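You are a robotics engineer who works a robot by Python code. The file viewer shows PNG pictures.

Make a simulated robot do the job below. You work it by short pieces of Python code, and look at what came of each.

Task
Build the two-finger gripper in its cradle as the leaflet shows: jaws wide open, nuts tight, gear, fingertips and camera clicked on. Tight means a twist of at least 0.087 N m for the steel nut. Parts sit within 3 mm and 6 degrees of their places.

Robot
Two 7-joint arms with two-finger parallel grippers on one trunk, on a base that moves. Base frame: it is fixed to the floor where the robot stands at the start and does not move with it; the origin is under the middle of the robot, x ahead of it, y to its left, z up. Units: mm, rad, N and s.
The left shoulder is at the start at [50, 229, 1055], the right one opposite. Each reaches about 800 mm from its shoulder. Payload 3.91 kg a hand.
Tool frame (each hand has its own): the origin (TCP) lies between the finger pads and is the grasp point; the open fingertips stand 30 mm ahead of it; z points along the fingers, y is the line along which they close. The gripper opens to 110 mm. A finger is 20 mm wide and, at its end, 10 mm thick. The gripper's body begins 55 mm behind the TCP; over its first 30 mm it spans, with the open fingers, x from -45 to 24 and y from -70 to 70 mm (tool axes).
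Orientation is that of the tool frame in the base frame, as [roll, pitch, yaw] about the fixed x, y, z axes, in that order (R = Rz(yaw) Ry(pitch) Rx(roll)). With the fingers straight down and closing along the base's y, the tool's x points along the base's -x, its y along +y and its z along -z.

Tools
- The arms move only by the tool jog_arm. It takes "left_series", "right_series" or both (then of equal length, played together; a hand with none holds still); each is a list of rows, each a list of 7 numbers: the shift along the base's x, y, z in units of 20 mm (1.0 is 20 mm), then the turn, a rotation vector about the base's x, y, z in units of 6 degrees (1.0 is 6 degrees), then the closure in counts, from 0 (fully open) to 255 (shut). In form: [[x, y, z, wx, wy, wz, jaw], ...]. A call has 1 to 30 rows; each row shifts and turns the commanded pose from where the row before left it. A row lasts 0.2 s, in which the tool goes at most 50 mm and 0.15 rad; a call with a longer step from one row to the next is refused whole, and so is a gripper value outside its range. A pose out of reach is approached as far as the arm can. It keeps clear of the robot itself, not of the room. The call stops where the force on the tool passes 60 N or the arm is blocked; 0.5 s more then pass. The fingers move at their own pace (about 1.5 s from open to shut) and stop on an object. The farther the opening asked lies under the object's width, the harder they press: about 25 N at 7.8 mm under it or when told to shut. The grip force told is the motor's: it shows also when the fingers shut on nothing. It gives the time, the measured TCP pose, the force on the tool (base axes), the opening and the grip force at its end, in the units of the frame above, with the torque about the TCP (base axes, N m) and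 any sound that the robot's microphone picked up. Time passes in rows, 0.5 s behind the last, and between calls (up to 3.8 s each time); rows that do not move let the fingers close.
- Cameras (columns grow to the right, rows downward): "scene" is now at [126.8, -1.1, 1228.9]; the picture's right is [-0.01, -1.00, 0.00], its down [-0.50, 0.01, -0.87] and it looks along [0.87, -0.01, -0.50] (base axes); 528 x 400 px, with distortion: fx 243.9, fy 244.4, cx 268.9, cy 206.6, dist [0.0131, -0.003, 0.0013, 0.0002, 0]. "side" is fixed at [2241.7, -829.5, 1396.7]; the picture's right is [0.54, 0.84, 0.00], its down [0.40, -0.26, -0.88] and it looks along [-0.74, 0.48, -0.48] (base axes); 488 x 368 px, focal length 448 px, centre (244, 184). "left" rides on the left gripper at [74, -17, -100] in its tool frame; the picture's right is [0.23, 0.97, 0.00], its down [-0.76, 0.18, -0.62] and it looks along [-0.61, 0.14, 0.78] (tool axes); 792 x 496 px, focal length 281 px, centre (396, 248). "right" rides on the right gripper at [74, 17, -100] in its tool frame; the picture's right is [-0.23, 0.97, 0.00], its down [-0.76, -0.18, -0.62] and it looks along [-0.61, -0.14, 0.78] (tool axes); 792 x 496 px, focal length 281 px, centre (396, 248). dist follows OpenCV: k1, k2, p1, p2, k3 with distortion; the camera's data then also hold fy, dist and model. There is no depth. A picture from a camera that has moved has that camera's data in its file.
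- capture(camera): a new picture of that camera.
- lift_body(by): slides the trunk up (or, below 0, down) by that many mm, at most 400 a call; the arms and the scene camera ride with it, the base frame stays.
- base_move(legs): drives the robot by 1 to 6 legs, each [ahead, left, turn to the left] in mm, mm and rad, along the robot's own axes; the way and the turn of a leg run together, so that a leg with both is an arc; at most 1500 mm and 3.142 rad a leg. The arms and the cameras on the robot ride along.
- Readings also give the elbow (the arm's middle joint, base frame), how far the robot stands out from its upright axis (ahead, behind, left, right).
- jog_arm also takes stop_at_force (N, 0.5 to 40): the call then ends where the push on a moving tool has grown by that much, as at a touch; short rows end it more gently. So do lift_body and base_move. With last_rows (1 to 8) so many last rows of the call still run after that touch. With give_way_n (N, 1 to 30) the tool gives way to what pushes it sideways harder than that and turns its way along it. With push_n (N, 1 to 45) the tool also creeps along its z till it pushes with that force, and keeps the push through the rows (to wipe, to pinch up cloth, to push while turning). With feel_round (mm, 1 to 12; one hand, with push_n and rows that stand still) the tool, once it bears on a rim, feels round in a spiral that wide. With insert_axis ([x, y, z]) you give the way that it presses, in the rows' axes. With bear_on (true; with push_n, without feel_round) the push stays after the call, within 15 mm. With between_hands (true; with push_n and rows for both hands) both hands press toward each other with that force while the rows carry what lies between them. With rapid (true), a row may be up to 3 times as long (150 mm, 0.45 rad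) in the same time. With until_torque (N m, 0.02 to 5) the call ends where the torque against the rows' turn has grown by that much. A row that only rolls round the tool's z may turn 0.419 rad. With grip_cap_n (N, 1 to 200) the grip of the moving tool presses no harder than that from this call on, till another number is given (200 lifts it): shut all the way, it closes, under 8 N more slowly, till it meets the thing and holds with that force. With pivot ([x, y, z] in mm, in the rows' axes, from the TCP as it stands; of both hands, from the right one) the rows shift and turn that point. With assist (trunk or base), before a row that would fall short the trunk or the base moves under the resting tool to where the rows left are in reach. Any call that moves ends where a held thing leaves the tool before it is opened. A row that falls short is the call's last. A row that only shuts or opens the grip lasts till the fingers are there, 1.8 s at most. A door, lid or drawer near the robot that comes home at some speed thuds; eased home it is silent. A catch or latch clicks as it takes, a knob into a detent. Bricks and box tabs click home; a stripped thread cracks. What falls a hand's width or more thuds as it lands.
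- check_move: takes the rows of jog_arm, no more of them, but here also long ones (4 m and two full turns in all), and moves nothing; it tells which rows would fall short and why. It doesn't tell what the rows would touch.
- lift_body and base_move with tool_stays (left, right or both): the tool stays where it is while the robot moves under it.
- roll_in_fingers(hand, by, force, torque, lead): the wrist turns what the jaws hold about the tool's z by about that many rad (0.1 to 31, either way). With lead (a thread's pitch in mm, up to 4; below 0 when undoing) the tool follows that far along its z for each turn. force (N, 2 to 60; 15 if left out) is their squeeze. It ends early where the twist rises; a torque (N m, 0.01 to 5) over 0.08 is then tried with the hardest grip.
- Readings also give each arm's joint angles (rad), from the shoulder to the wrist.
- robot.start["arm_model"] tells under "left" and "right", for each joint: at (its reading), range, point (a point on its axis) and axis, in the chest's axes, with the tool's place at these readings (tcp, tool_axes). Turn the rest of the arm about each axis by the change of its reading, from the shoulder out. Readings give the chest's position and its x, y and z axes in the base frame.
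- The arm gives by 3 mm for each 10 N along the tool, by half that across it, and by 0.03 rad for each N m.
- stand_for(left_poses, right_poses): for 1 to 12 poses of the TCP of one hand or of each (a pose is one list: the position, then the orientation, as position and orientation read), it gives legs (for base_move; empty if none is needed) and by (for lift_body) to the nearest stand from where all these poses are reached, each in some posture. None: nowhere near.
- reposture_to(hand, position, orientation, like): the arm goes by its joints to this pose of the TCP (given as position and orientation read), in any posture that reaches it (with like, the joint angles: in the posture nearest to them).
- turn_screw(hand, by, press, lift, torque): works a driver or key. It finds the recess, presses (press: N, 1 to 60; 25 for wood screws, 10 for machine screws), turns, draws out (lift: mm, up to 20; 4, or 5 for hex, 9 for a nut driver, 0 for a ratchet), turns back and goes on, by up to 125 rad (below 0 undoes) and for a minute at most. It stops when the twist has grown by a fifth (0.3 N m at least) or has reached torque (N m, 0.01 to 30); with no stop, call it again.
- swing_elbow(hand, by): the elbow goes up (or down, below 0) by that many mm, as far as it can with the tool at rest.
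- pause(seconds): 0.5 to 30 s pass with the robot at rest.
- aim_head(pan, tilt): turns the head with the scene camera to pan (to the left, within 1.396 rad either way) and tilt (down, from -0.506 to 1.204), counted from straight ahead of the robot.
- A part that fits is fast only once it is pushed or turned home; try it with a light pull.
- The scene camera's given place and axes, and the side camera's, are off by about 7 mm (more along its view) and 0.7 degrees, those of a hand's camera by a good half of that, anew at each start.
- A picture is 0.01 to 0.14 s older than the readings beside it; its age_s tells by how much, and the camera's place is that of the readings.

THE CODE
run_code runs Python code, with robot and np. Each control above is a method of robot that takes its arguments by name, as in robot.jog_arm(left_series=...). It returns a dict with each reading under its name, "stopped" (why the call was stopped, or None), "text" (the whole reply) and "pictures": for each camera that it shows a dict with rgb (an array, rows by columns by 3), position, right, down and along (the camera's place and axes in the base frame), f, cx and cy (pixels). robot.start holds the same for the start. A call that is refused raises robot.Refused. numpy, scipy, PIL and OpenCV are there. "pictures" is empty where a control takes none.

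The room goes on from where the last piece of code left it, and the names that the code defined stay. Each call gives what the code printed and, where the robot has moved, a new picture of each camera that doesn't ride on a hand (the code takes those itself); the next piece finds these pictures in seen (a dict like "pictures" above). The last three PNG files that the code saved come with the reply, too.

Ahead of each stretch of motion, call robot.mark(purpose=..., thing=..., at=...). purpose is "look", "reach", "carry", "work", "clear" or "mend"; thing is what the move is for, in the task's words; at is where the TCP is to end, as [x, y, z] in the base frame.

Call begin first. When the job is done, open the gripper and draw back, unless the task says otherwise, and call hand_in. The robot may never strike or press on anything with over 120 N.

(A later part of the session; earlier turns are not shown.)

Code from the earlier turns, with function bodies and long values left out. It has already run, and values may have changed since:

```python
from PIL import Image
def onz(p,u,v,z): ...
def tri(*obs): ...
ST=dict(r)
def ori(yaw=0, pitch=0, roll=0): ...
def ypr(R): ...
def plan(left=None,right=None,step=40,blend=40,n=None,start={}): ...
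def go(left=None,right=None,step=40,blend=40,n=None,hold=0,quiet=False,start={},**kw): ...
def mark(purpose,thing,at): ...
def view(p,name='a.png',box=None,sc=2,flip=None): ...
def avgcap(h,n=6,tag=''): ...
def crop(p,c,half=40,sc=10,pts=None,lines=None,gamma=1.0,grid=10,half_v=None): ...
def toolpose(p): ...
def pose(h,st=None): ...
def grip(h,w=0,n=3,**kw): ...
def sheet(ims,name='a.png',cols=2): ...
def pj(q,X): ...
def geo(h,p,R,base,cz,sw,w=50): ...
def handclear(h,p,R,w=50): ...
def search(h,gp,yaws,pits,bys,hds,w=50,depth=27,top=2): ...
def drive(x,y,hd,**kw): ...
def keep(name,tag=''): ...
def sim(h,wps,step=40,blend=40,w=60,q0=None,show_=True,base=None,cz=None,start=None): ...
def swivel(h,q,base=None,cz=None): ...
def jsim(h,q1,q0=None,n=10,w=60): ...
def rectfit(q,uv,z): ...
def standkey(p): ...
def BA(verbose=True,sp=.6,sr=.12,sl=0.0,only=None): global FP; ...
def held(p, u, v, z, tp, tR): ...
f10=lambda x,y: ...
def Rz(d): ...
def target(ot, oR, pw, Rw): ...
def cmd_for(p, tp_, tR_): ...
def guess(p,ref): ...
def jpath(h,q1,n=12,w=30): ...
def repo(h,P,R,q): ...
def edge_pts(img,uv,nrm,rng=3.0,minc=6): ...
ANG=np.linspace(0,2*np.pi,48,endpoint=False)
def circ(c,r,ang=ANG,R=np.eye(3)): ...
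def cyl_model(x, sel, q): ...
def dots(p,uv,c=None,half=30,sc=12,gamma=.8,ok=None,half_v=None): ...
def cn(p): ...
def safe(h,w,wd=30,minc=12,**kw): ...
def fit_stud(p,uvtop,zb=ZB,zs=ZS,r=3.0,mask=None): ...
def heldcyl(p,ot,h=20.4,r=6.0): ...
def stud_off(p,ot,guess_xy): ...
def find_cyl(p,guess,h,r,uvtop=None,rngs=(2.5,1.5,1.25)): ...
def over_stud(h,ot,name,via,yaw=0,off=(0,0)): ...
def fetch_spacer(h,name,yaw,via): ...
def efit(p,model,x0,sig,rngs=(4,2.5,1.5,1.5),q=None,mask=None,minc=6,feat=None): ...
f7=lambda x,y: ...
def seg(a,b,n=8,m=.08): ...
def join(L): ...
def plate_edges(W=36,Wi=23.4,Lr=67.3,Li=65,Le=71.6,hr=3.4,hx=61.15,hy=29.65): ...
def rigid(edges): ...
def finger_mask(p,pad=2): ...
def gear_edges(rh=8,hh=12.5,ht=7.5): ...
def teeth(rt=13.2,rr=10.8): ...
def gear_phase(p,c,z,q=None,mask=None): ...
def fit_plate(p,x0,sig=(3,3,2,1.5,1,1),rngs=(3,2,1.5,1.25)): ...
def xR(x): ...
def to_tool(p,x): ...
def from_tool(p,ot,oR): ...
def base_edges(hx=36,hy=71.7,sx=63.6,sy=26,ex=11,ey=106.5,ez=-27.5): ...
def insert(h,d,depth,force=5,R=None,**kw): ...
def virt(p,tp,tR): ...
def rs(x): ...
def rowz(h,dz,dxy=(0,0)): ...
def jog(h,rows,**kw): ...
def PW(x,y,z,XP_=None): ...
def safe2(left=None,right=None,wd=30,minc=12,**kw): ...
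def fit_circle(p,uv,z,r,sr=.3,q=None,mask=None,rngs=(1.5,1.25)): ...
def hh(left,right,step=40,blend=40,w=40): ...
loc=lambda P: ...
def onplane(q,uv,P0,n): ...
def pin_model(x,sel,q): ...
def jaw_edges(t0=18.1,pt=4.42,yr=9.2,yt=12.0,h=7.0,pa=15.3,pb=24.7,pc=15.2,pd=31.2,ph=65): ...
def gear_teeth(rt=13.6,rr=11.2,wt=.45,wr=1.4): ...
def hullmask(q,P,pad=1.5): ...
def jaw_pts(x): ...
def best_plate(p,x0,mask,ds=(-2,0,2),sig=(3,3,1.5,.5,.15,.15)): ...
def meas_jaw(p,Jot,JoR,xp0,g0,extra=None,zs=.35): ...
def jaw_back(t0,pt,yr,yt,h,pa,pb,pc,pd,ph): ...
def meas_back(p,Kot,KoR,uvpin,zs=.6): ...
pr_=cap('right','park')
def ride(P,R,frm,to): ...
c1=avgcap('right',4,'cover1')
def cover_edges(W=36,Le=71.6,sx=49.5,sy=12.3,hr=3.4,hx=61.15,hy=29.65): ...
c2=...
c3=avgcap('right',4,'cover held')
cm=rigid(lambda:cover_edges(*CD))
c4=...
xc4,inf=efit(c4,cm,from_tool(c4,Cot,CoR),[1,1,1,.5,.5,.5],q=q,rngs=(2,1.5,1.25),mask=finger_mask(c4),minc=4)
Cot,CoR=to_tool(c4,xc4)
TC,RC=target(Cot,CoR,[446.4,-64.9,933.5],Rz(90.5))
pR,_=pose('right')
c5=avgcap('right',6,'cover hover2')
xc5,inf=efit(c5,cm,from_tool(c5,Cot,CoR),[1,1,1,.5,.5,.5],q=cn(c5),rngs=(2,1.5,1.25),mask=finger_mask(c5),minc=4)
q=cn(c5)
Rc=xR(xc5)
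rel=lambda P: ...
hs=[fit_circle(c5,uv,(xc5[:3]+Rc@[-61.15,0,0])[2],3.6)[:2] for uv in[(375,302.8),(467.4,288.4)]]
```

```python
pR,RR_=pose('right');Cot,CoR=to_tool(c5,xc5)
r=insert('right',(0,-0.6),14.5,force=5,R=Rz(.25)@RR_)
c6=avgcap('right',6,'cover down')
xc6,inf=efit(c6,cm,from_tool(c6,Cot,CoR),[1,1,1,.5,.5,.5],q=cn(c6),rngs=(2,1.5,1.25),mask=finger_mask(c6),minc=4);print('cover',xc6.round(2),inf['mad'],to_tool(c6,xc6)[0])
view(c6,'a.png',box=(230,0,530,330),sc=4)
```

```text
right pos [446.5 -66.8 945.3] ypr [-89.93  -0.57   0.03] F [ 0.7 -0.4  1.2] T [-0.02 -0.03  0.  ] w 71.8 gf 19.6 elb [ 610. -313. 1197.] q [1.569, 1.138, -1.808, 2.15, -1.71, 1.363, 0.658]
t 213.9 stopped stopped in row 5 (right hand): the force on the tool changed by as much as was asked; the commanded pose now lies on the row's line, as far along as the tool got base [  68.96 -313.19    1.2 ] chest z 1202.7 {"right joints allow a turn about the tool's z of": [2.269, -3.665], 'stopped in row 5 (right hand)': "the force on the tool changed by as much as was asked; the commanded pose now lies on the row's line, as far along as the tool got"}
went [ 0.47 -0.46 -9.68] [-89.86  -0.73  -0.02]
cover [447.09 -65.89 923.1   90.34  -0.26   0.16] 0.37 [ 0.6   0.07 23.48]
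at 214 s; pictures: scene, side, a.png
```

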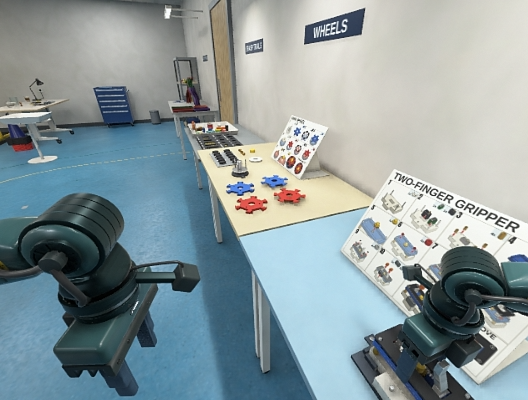

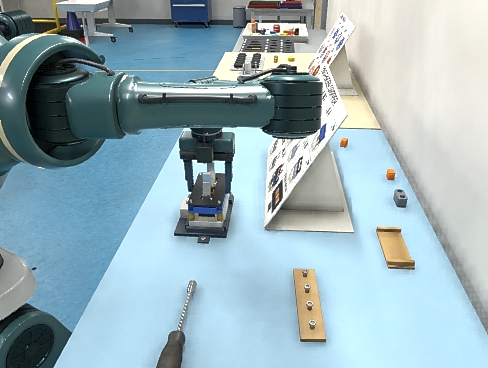

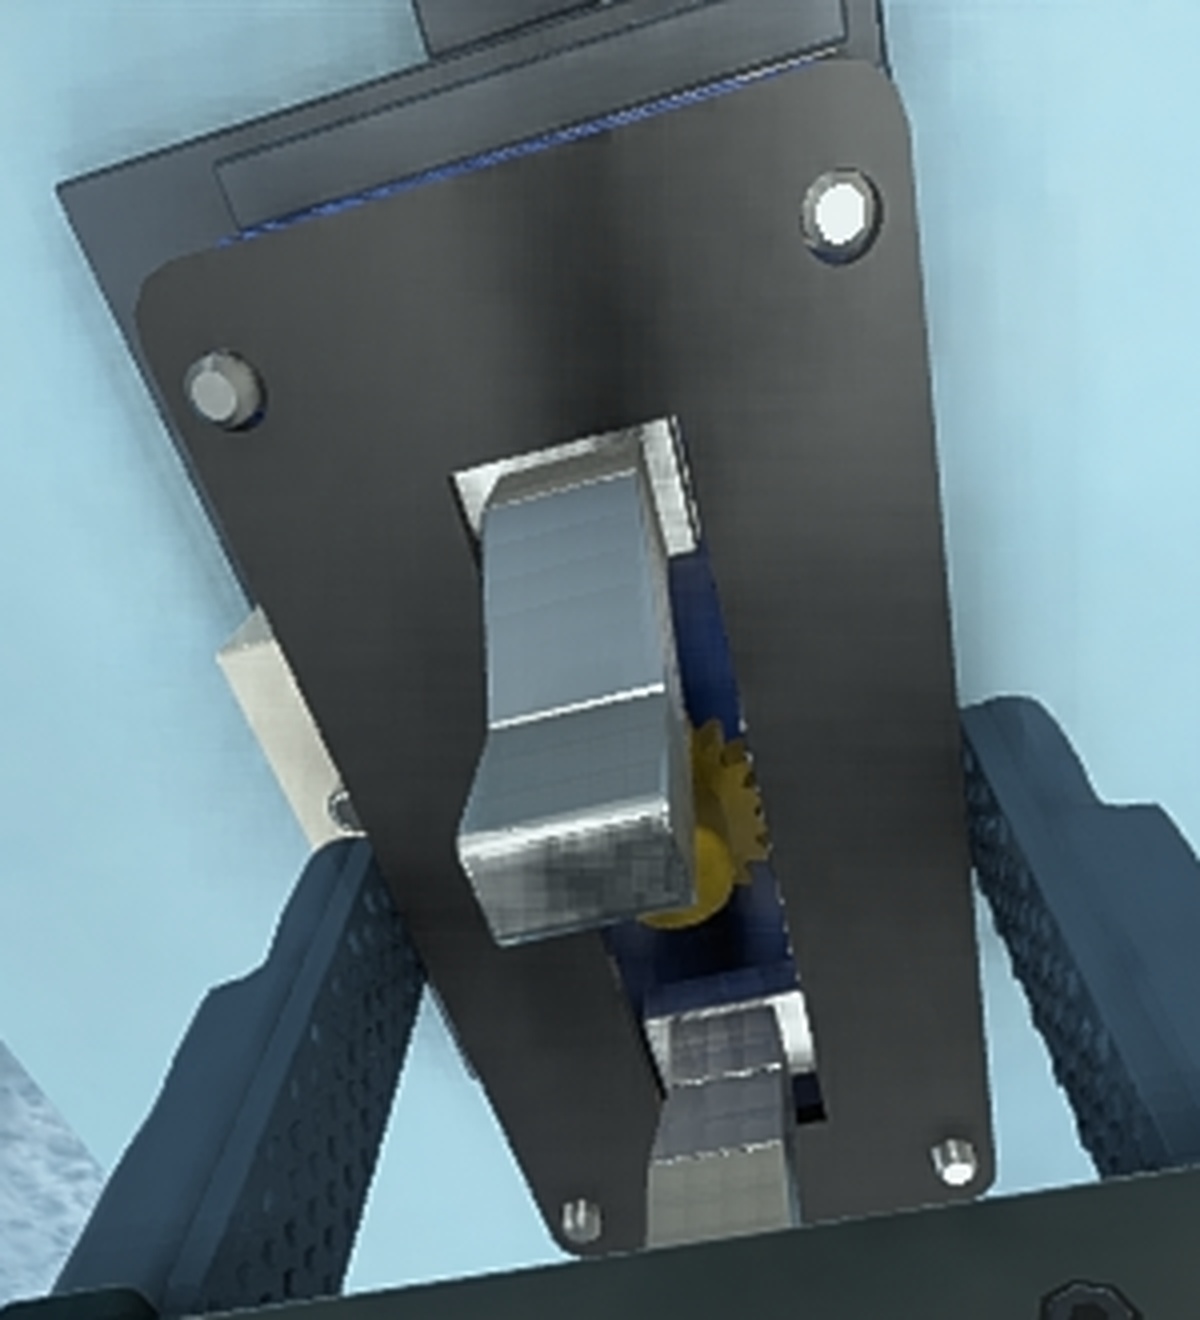

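```python
mark('clear','cover',pose('right')[0]+[0,0,70])
grip('right',82,1)
c7=avgcap('right',6,'cover released')
xc7,inf=efit(c7,cm,xc6-[0,0,3.3,0,0,0],[1,1,2,.5,1,1],q=cn(c7),rngs=(4,3,2,1.5,1.25),mask=finger_mask(c7),minc=4);print('cover',xc7.round(2),inf['mad'],to_tool(c7,xc7)[0])
sheet([dots(c7,inf['uv'],c=(380,160),half=130,half_v=155,sc=5,ok=inf['ok'])])
print(ST['text'][-300:])
```

```text
right pos [448.6 -65.3 947.7] ypr [-89.93  -0.57   0.03] F [ 0.2 -0.2  0.9] T [ 0.03 -0.    0.02] w 82.4 gf 0.1 elb [ 609. -310. 1198.] q [1.569, 1.136, -1.806, 2.147, -1.709, 1.365, 0.656]
t 214.4 stopped None base [  68.96 -313.19    1.2 ] chest z 1202.7 {'left_mean force': [-0.21, 0.1, 0.02], 'right_mean force': [0.31, 0.35, 0.27], "right joints allow a turn about the tool's z of": [2.269, -3.665]}
cover [447.2  -66.49 920.22  90.41   0.95  -0.24] 0.39 [ 0.66 -0.5  26.37]
f: [2.269, -3.665]
trunk travel left (down, up): [-423.0, 80.0]
robot x, y, heading: [1443.3, -890.9, 2.113]
stands out: [468.0, 295.0, 531.0, 567.0]
chest position: [1448.1, -891.1, 1202.7]
chest axes: [[-0.5188, 0.8549, 0.0], [-0.8549, -0.5188, 0.0], [0.0, 0.0, 1.0]]
head pan, tilt: [-0.01, 0.524]
at 214 s; pictures: scene, side, a.png
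```

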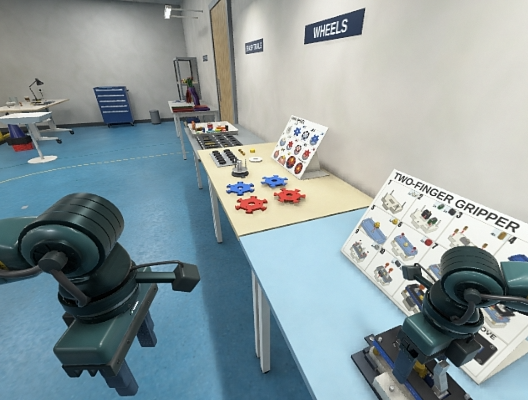

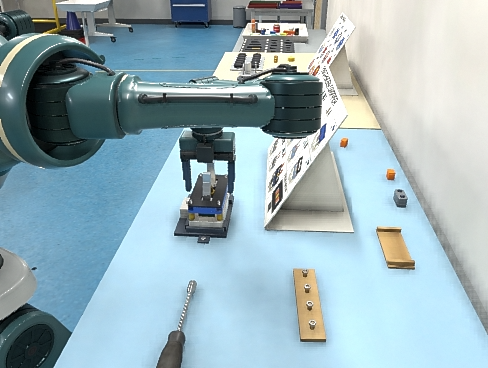

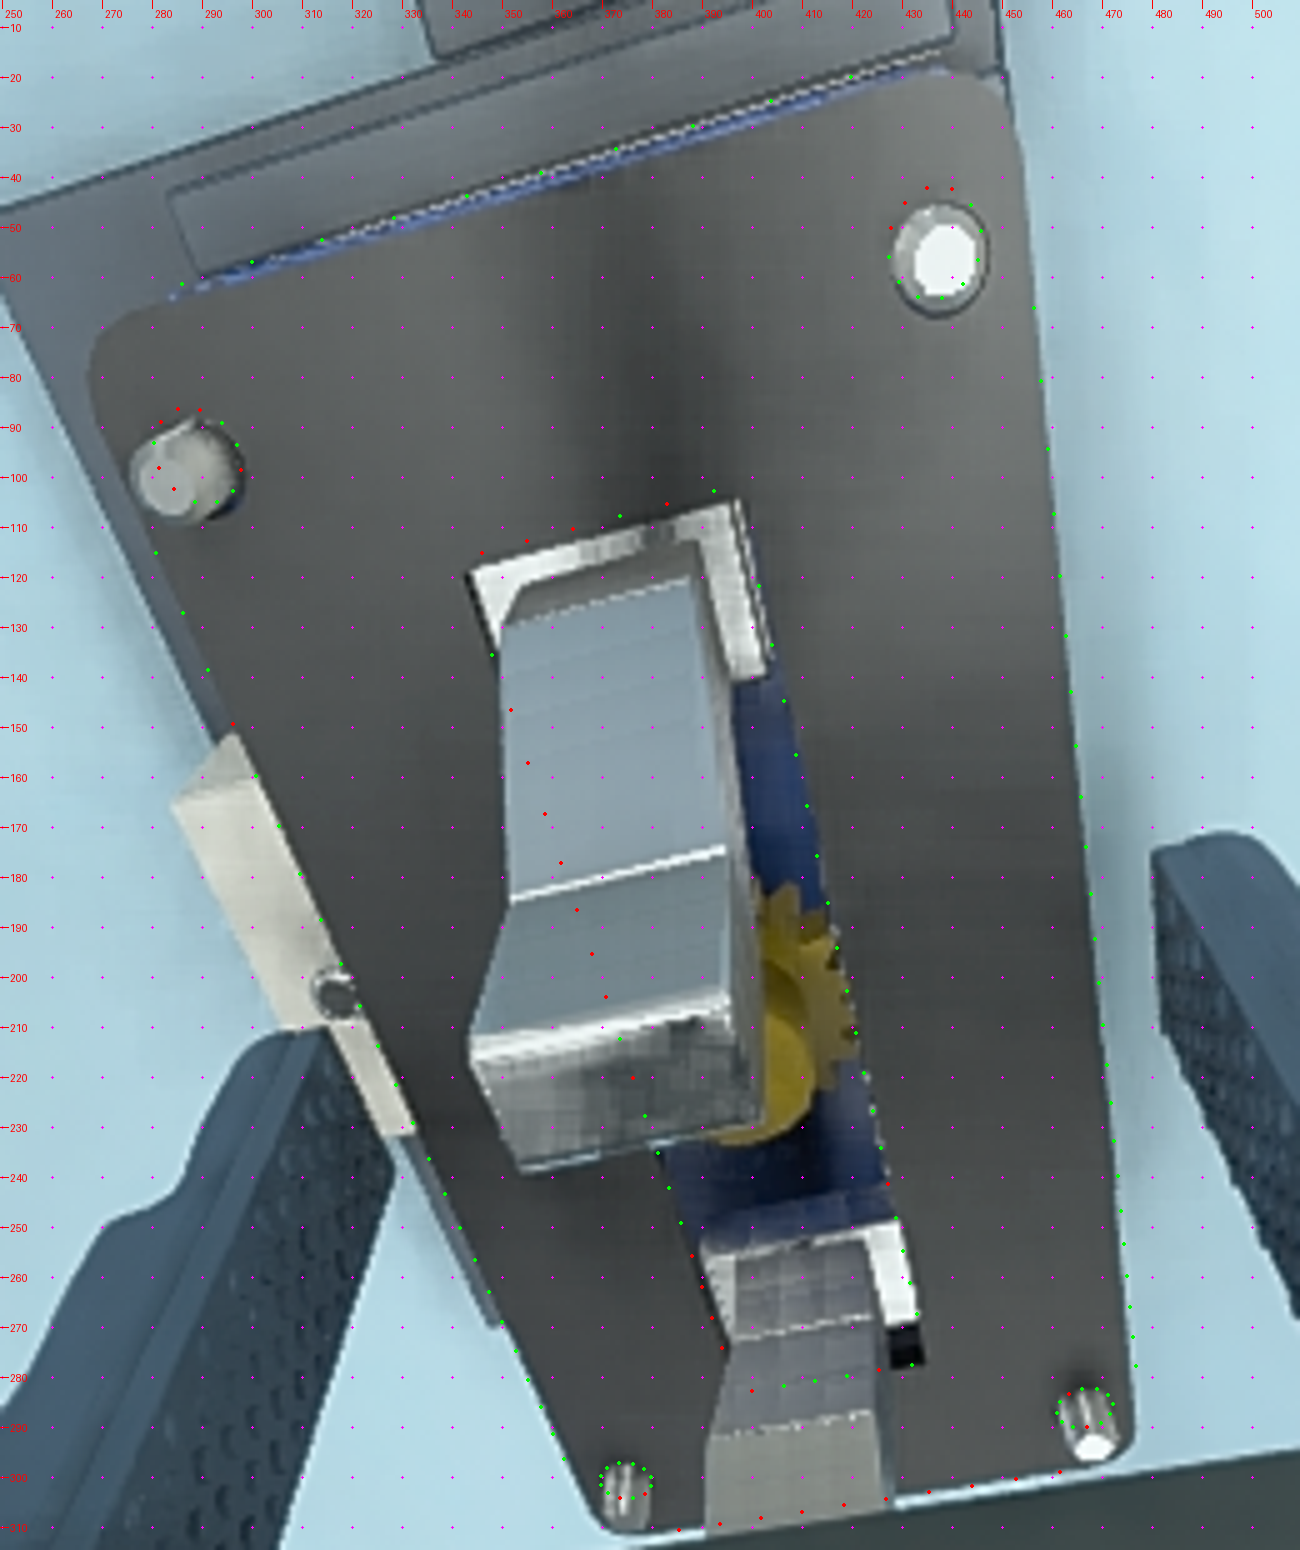

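```python
NUTS=[np.array(v,float) for v in[(653.6,-266,870),(655.7,-308,870),(658.1,-349.5,870),(661.3,-391.7,870)]]
pR,RR_=pose('right');RN=ori(-90)
w=[(pR+[0,0,45],RR_,82),((480,-150,1005),RN,70),((630,-262,960),RN,30),(NUTS[0]+[0,0,50],RN,24)]
pl,n=plan(None,w,35,30)
for p,R in pl['right'][1]: print(p.round(0),end=' ')
if safe('right',w,wd=60,step=35,blend=30):
    mark('reach','nut',NUTS[0]+[0,0,26])
    r=go(right=w,step=35,blend=30)
    n1=avgcap('right',6,'nut1a');sheet([Image.fromarray(n1['rgb']),crop(n1,(396,185),30,14),crop(n1,(410,240),50,8)])
```

```text
[448. -67. 955.] [448. -68. 972.] [451. -76. 990.] [ 462. -104.  998.] [ 475. -135. 1002.] [ 495. -160. 1000.] [ 521. -180.  993.] [ 547. -200.  985.] [ 574. -220.  977.] [ 600. -240.  969.] [ 626. -258.  959.] [ 641. -264.  942.] [ 649. -265.  927.] [ 654. -266.  920.] 14 rows: every row is in reach
min clearance 44 at 13 q [ 1.6   1.9  -1.9   1.95 -1.7   1.3  -0.3 ]
right pos [ 653.2 -265.1  919.1] ypr [-89.59  -0.11  -0.03] F [-0.1  0.1  0. ] T [ 0.01 -0.   -0.03] w 23.8 gf 0.0 elb [ 554. -538. 1192.] q [1.597, 1.901, -1.897, 1.967, -1.696, 1.293, -0.291]
t 217.7 stopped None base [  68.96 -313.19    1.2 ] chest z 1202.5 {"right joints allow a turn about the tool's z of": [3.316, -2.618]}
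at 218 s; pictures: scene, side, a.png
```

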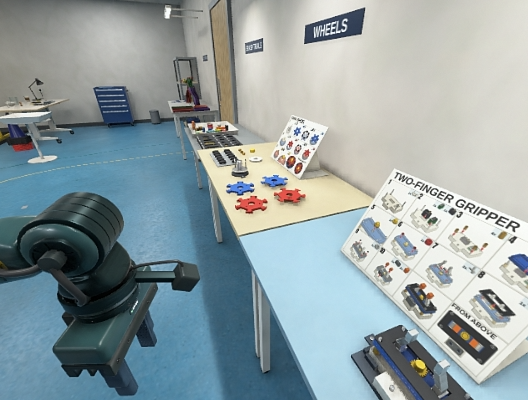

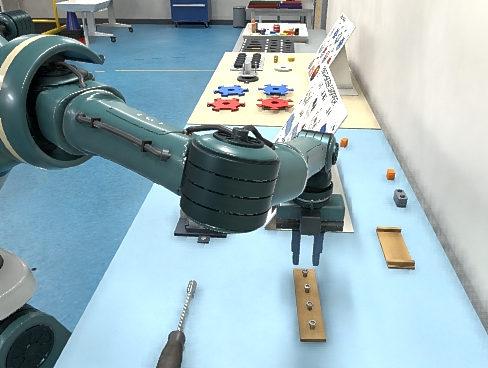

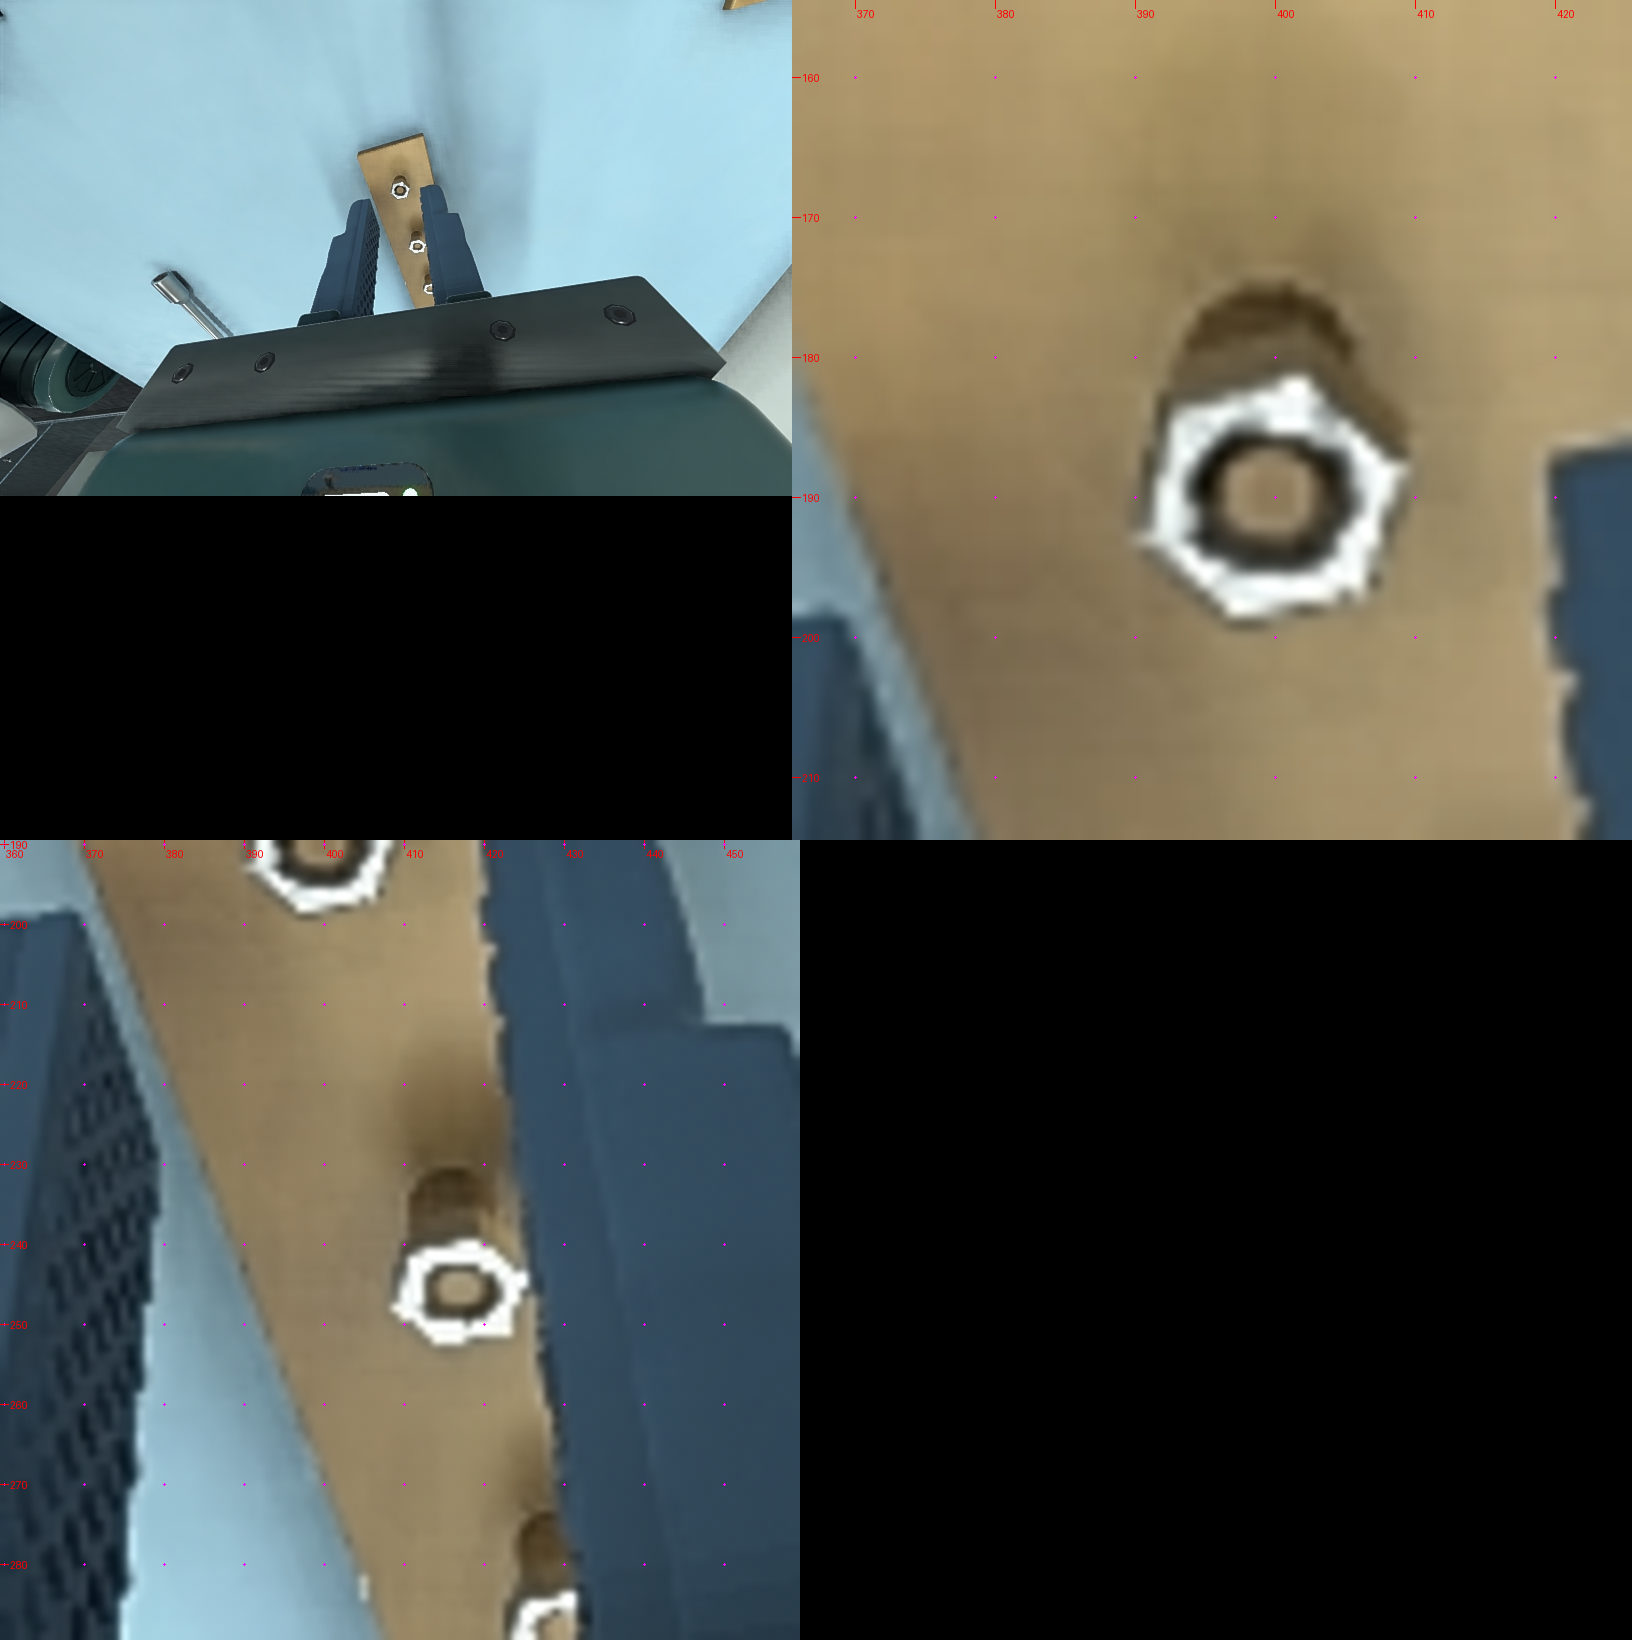

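```python
def hex_edges(af=10.,hr=3.1):
    rc=af/2/np.cos(np.pi/6);V=[Rz(30+60*k)@[rc,0,0] for k in range(7)]
    return join([seg(V[k],V[k+1],5,.15) for k in range(6)]+[circ((0,0,0),hr,ANG[::3])])
def fit_hex(p,uv,z,q=None,mask=None,af=10.,saf=.3,phs=(0,15,30,45)):
    q=q or cn(p);P=onz(q,*uv,z);out=[]
    for ph in phs:
        x,i=efit(p,rigid(hex_edges),[*P,ph,0,0,af,3.1],[1,1,.01,15,.01,.01,saf,.2],q=q,rngs=(1.75,1.5,1.25,1),mask=mask,minc=6);out.append((i['mad']+.02*(i['N']-i['n']),x,i))
    out.sort(key=lambda o:o[0]);x=out[0][1];x[3]=(x[3]+30)%60-30;return x,out[0][2]
xn,inf=fit_hex(n1,(399.8,190),870);print(xn.round(2),inf['mad'],inf['n'])
xn2,inf2=fit_hex(n1,(417,246),870);print(xn2.round(2),inf2['mad'],inf2['n'])
ims=[dots(n1,inf['uv'],half=14,sc=20)]
for p in(c1,pr_,c2,c3):
    u=pj(cn(p),xn[:3])[0];print(p['tag'],u)
    if 0<u[0]<790 and 0<u[1]<490: ims.append(crop(p,u,14,20,pts=[u]))
sheet(ims,cols=3)
```

```text
[ 652.64 -265.64  870.    -26.88   -0.     -0.      9.65    3.37] 0.15 46
[ 655.16 -307.84  870.    -26.38    0.     -0.     10.01    3.2 ] 0.18 46
cover1 [261.75 247.33]
park [230.11 238.69]
cover2 [220.18 349.58]
cover held [210.48 369.  ]
at 218 s; pictures: a.png
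```

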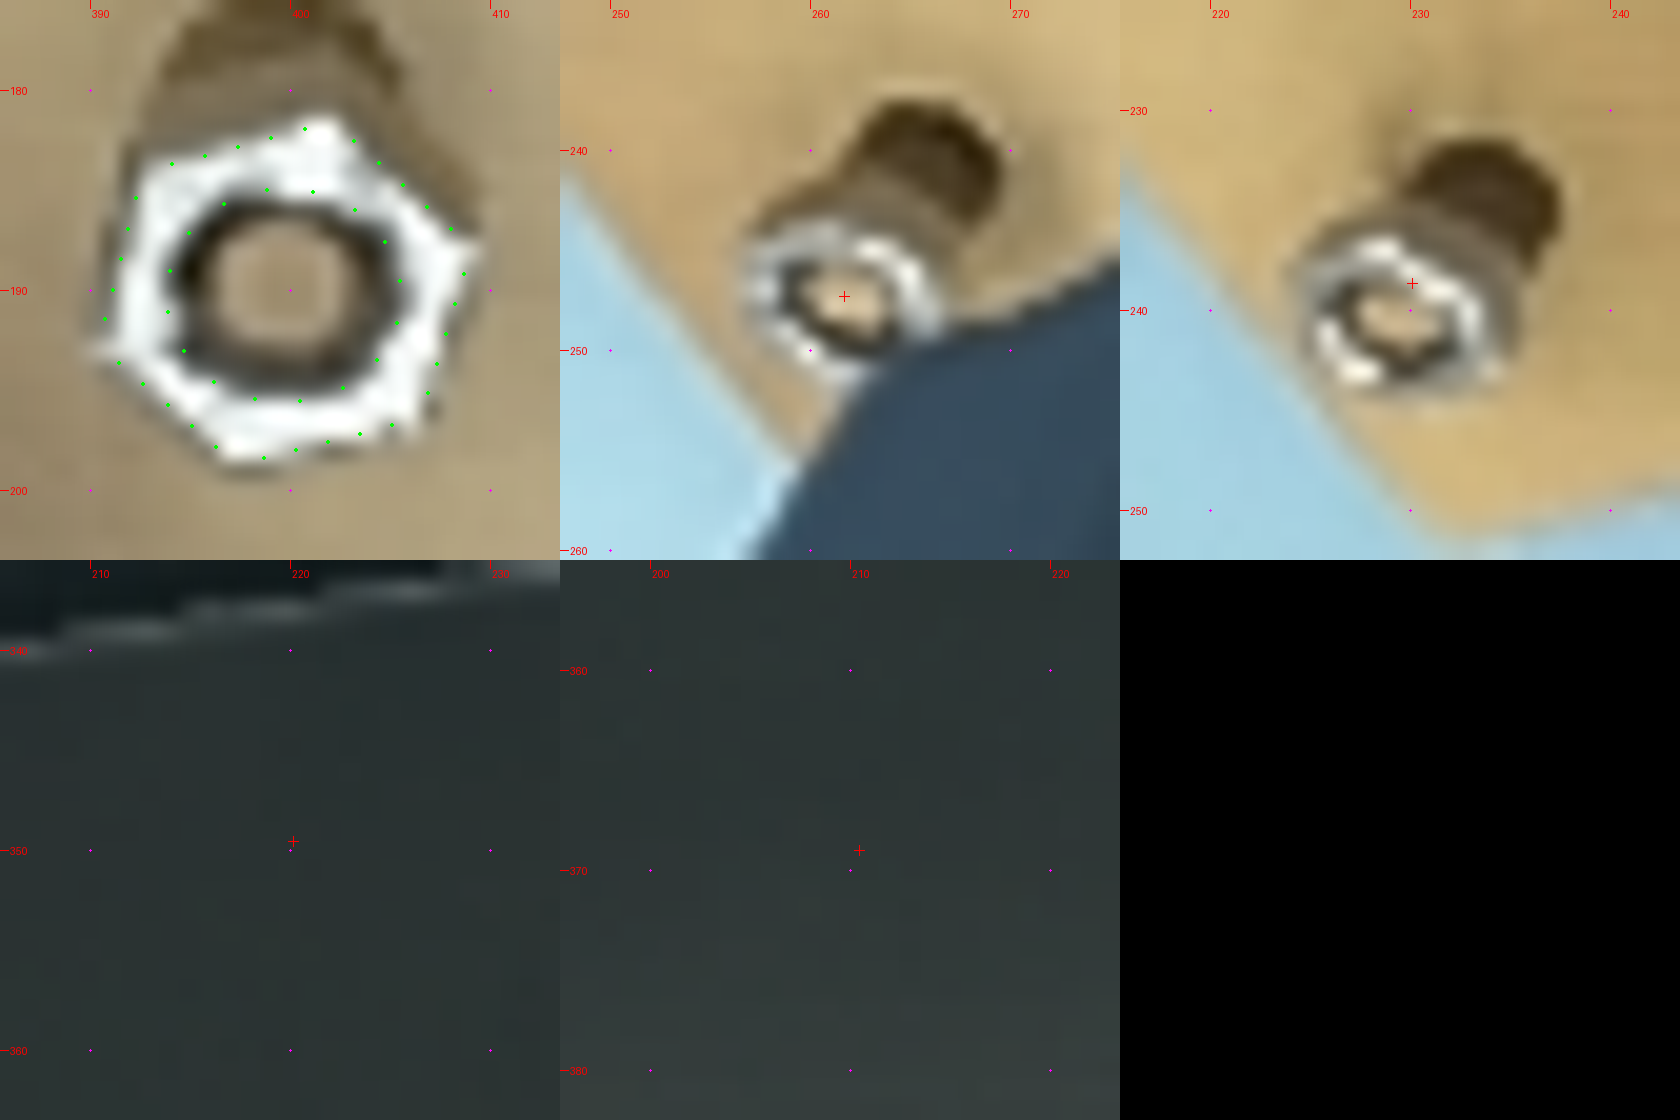

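```python
ZN=870.5
xn,inf=fit_hex(n1,(399.8,190),ZN);RN=ori(-56.6)
r=go(right=[(np.r_[xn[:2],ZN+31.5],RN,20)],step=25)
n2=avgcap('right',6,'nut1b');u=pj(cn(n2),xn[:3])[0]
xn_,inf=fit_hex(n2,u,ZN,phs=(-27,),mask=finger_mask(n2,1));print(xn_.round(2),inf['mad'],inf['n'],to_tool(n2,xn_[:6])[0])
print(tri((cn(n1),*pj(cn(n1),xn[:3])[0]),(cn(n2),*pj(cn(n2),xn_[:3])[0])))
sheet([dots(n2,inf['uv'],half=30,sc=14,ok=inf['ok'])])
```

```text
right pos [ 653.6 -264.1  903.2] ypr [-56.99   0.4    0.03] F [-0.8  0.7 -0.7] T [ 0.01 -0.01  0.  ] w 19.8 gf 0.0 elb [ 557. -532. 1194.] q [1.583, 1.871, -1.948, 1.941, -1.717, 1.234, -0.846]
t 220.2 stopped None base [  68.96 -313.19    1.2 ] chest z 1205.0 {"right joints allow a turn about the tool's z of": [3.84, -2.094]}
[ 652.33 -266.04  870.5   -28.07   -0.     -0.      9.77    3.34] 0.19 45 [-0.43 -0.96 33.87]
(array([ 652.53, -266.19,  869.58]), [0.3, 0.3])
at 220 s; pictures: scene, side, a.png
```

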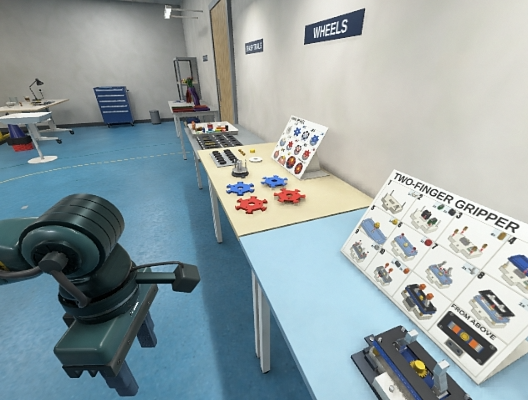

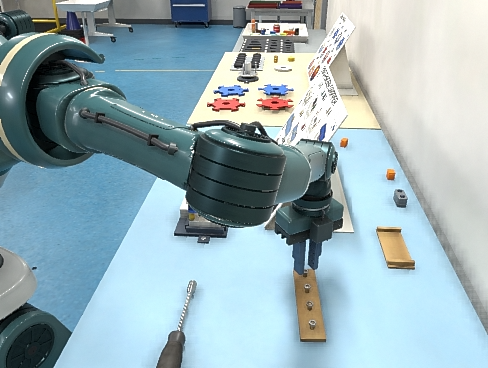

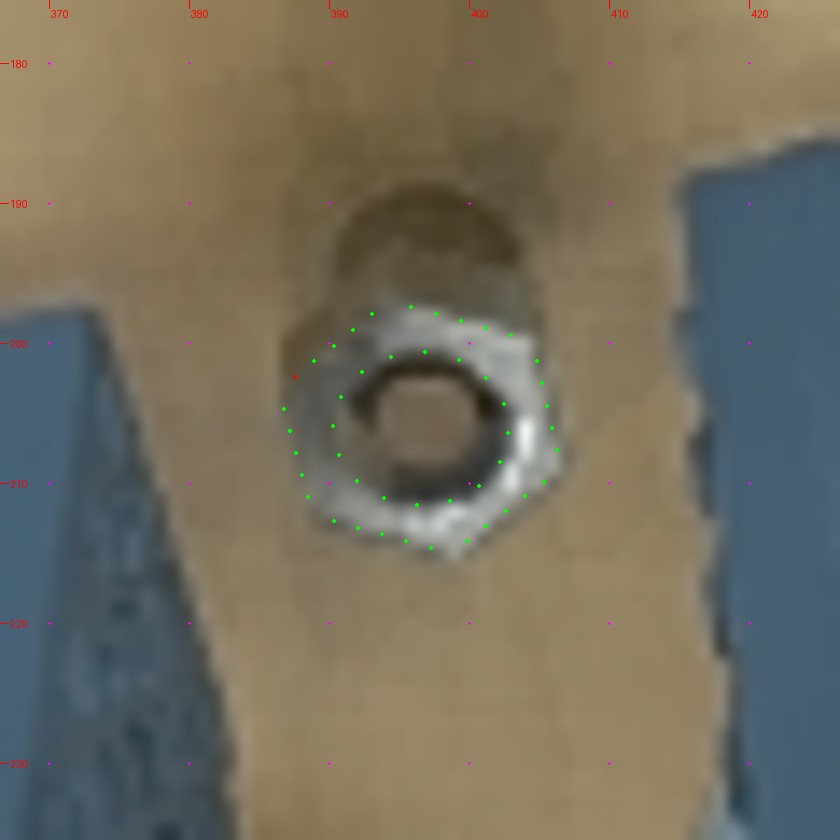

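```python
def take_nut(p,xn_,yaw):
    pR,RR_=pose('right');o_=to_tool(p,xn_[:6])[0];Rn=ori(yaw)
    T=np.array(xn_[:3])-Rn@[0,0,26.0]
    go(right=[(T,Rn,17)],n=3);grip('right',0,2)
    p3=avgcap('right',6,'nut held');tp,tR=toolpose(p3);u=pj(cn(p3),tp+tR@[0,0,26])[0]
    x,inf=fit_hex(p3,u,xn_[2],phs=(yaw+90-60,),mask=finger_mask(p3,0.5));o_=to_tool(p3,x[:6])[0];print('held',x.round(2),inf['mad'],inf['n'],o_)
    return p3,x,inf,o_
n3,xn3,inf,Not=take_nut(n2,xn_,-57.3)
sheet([dots(n3,inf['uv'],half=30,sc=14,ok=inf['ok'])])
```

```text
right pos [ 654.3 -264.9  895.2] ypr [-57.16  -0.23  -0.21] F [0.4 1.2 0. ] T [-0.01  0.01 -0.02] w 17.0 gf 0.0 elb [ 562. -529. 1195.] q [1.573, 1.866, -1.967, 1.93, -1.714, 1.203, -0.852]
t 221.4 stopped None base [  68.96 -313.19    1.2 ] chest z 1205.0 {"right joints allow a turn about the tool's z of": [3.84, -2.094]}
right pos [ 654.3 -264.7  895.2] ypr [-57.04  -0.23  -0.21] F [ 0.6 -0.4  0.4] T [ 0.02 -0.04  0.01] w 9.6 gf 16.2 elb [ 562. -529. 1195.] q [1.573, 1.866, -1.967, 1.93, -1.714, 1.203, -0.852]
t 222.7 stopped None base [  68.96 -313.19    1.2 ] chest z 1205.1 {'left_mean force': [0.14, 0.07, -0.36], 'right_mean force': [-0.02, -0.12, 0.25], "right joints allow a turn about the tool's z of": [3.84, -2.094]}
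held [ 651.65 -266.04  870.5   -25.67    0.     -0.      9.79    3.31] 0.31 35 [ 0.46 -0.06 24.98]
at 223 s; pictures: scene, side, a.png
```

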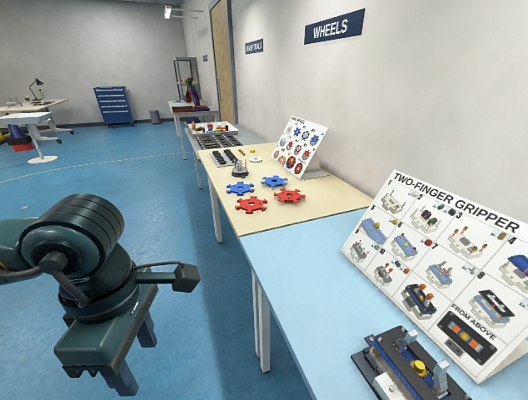

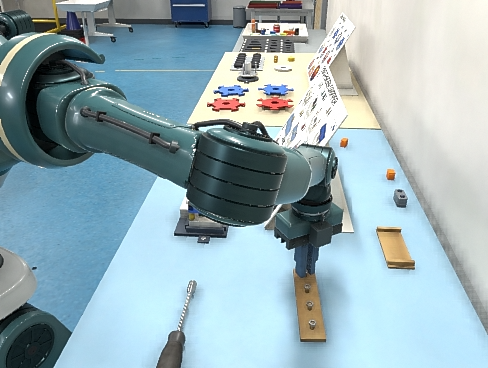

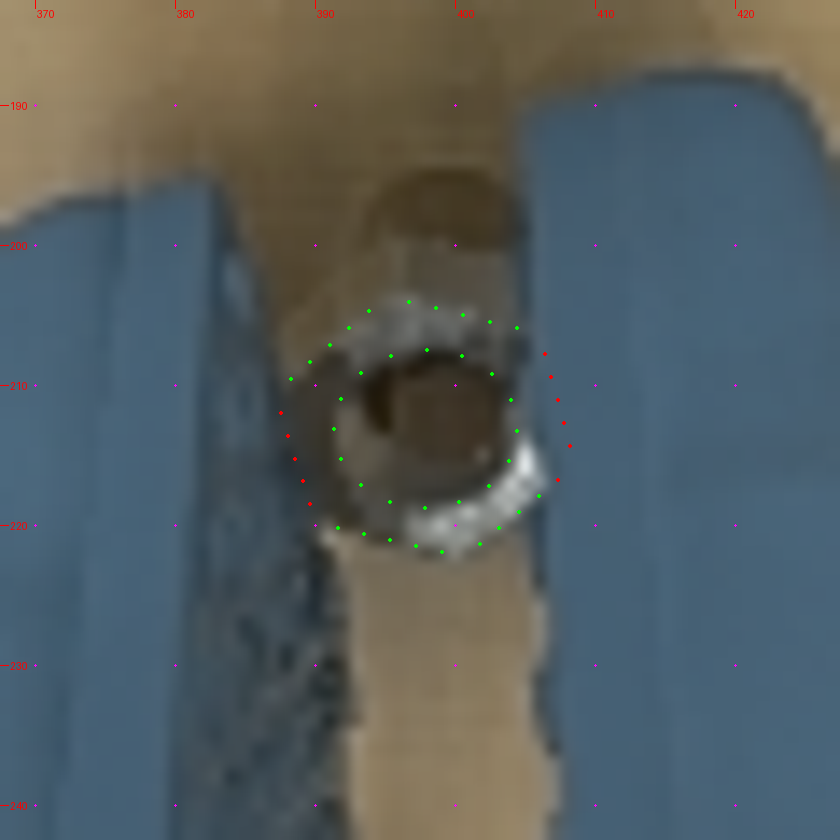

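```python
XC=np.array([447.0,-65.9,919.8,90.45,0,0])
STUD={k:PW(a*29.65,b*61.15,927.0,XC) for k,(a,b) in dict(nl=(-1,1),fl=(1,1),nr=(-1,-1),fr=(1,-1)).items()};print(STUD)
Not=np.array([0.3,-0.05,25.3]);RN=ori(-57)
def over(k,h): return STUD[k]+[0,0,h+5]-RN@Not
pR,RR_=pose('right');T=over('nr',16)
w=[(pR+[0,0,30],RR_,0),((540,-215,985),RN,0),(T+[12,-14,12],RN,0),(T,RN,0)]
if safe('right',w,wd=20,step=35,blend=18):
    mark('carry','nut',T-[0,0,17])
    r=go(right=w,step=35,blend=18)
    n4=avgcap('right',6,'nut over nr');sheet([Image.fromarray(n4['rgb']),crop(n4,(396,195),36,13)])
```

```text
{'nl': array([416.87,  -4.98, 927.  ]), 'fl': array([476.17,  -4.52, 927.  ]), 'nr': array([ 417.83, -127.28,  927.  ]), 'fr': array([ 477.13, -126.82,  927.  ])}
13 rows: every row is in reach
min clearance 61 at 0 q [ 1.61  1.28 -1.79  2.41 -1.7   1.44  0.2 ]
right pos [ 418.3 -126.1  970.9] ypr [-57.44   0.23  -0.03] F [ 0.1  0.7 -0.2] T [-0.02 -0.02 -0.02] w 9.5 gf 16.3 elb [ 615. -351. 1204.] q [1.567, 1.26, -1.752, 2.402, -1.709, 1.45, 0.218]
t 226.1 stopped None base [  68.96 -313.19    1.2 ] chest z 1206.0 {"right joints allow a turn about the tool's z of": [2.793, -3.142]}
at 226 s; pictures: scene, side, a.png
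```

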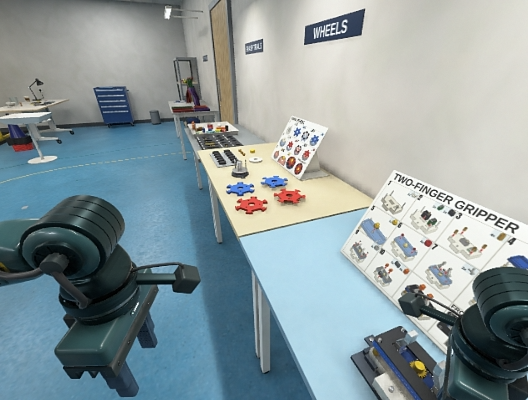

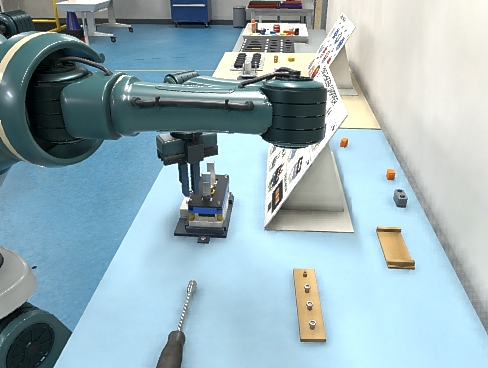

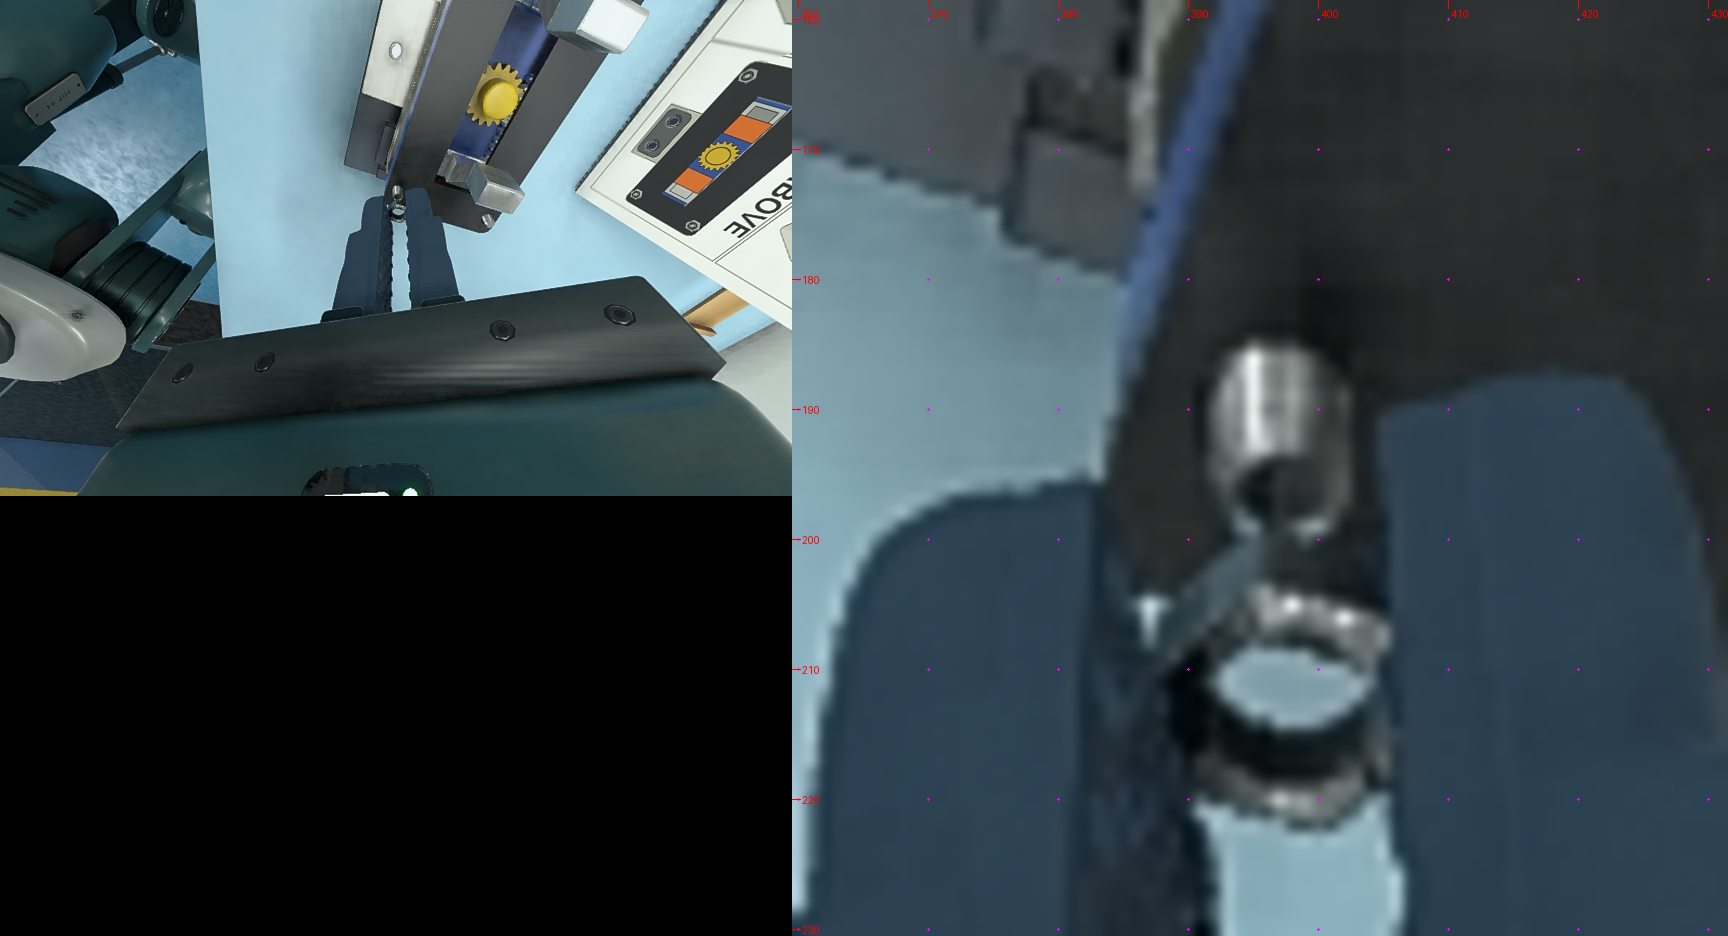

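```python
def post_mask(p,X):
    q=cn(p);M=[]
    for s_,ya in((1,48.1),(-1,46.1)):
        P=[PW(x-.5,s_*(ya-e),z,X) for x in(-8.5,8.5) for e,z in((1.5,915),(14.5,915),(1.5,929.5),(15,953),(25,953),(15,974),(25,974))];M.append(hullmask(q,np.array(P),1.5))
    return lambda U:M[0](U)&M[1](U)
def cover_top(W=36.2,Le=71.8,sx=49.3,sy=11.9):
    L=[]
    for s_ in(-1,1): L+=[seg((-Le+6,s_*W,0),(Le-6,s_*W,0),30,.02),seg((s_*Le,-W+6,0),(s_*Le,W-6,0),14,.02),seg((-sx,s_*sy,0),(sx,s_*sy,0),20,.03),seg((s_*sx,-sy,0),(s_*sx,sy,0),6)]
    return join(L)
def fit_cover(p,X0,zs=.6,ds=(-1.5,0,1.5)):
    fm=finger_mask(p,2.5);pm=post_mask(p,X0);out=[]
    for dx in ds:
        for dy in ds:
            x,i=efit(p,rigid(cover_top),X0+[dx,dy,0,0,0,0],[2,2,zs,.4,.1,.1],q=cn(p),rngs=(2,1.5,1.25),mask=lambda U:fm(U)&pm(U),minc=4);out.append((i['n']-40*i['mad'],x,i))
    out.sort(key=lambda o:-o[0]);return out[0][1],out[0][2]
def nut_model(bot,R): return np.vstack([circ(bot,3.2,ANG[::3],R)[0],circ(bot-R[:,2]*5,3.2,ANG[::3],R)[0]])
xc,inf=fit_cover(n4,XC);tp,tR=toolpose(n4);bot=tp+tR@(Not+[0,0,5]);q=cn(n4)
S=PW(-29.65,-61.15,xc[2]+7.2,xc);print(xc.round(2),inf['n'],inf['mad'],'stud from cover',S,'direct',onz(q,397.3,196.6,S[2]),'nut',bot)
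uv=pj(q,np.vstack([circ(S,2.05,ANG[::3])[0],circ(S-[0,0,7.2],2.95,ANG[::3])[0],nut_model(bot,tR)]))
sheet([dots(n4,inf['uv'],c=(480,120),half=120,sc=4,ok=inf['ok']),dots(n4,uv,c=(397,203),half=22,sc=20)])
```

```text
[446.83 -66.4  920.7   90.28   0.01   0.01] 75 0.17 stud from cover [ 417.48 -127.7   927.9 ] direct [ 417.99 -127.29  927.9 ] nut [ 418.05 -126.61  941.56]
at 226 s; pictures: a.png
```

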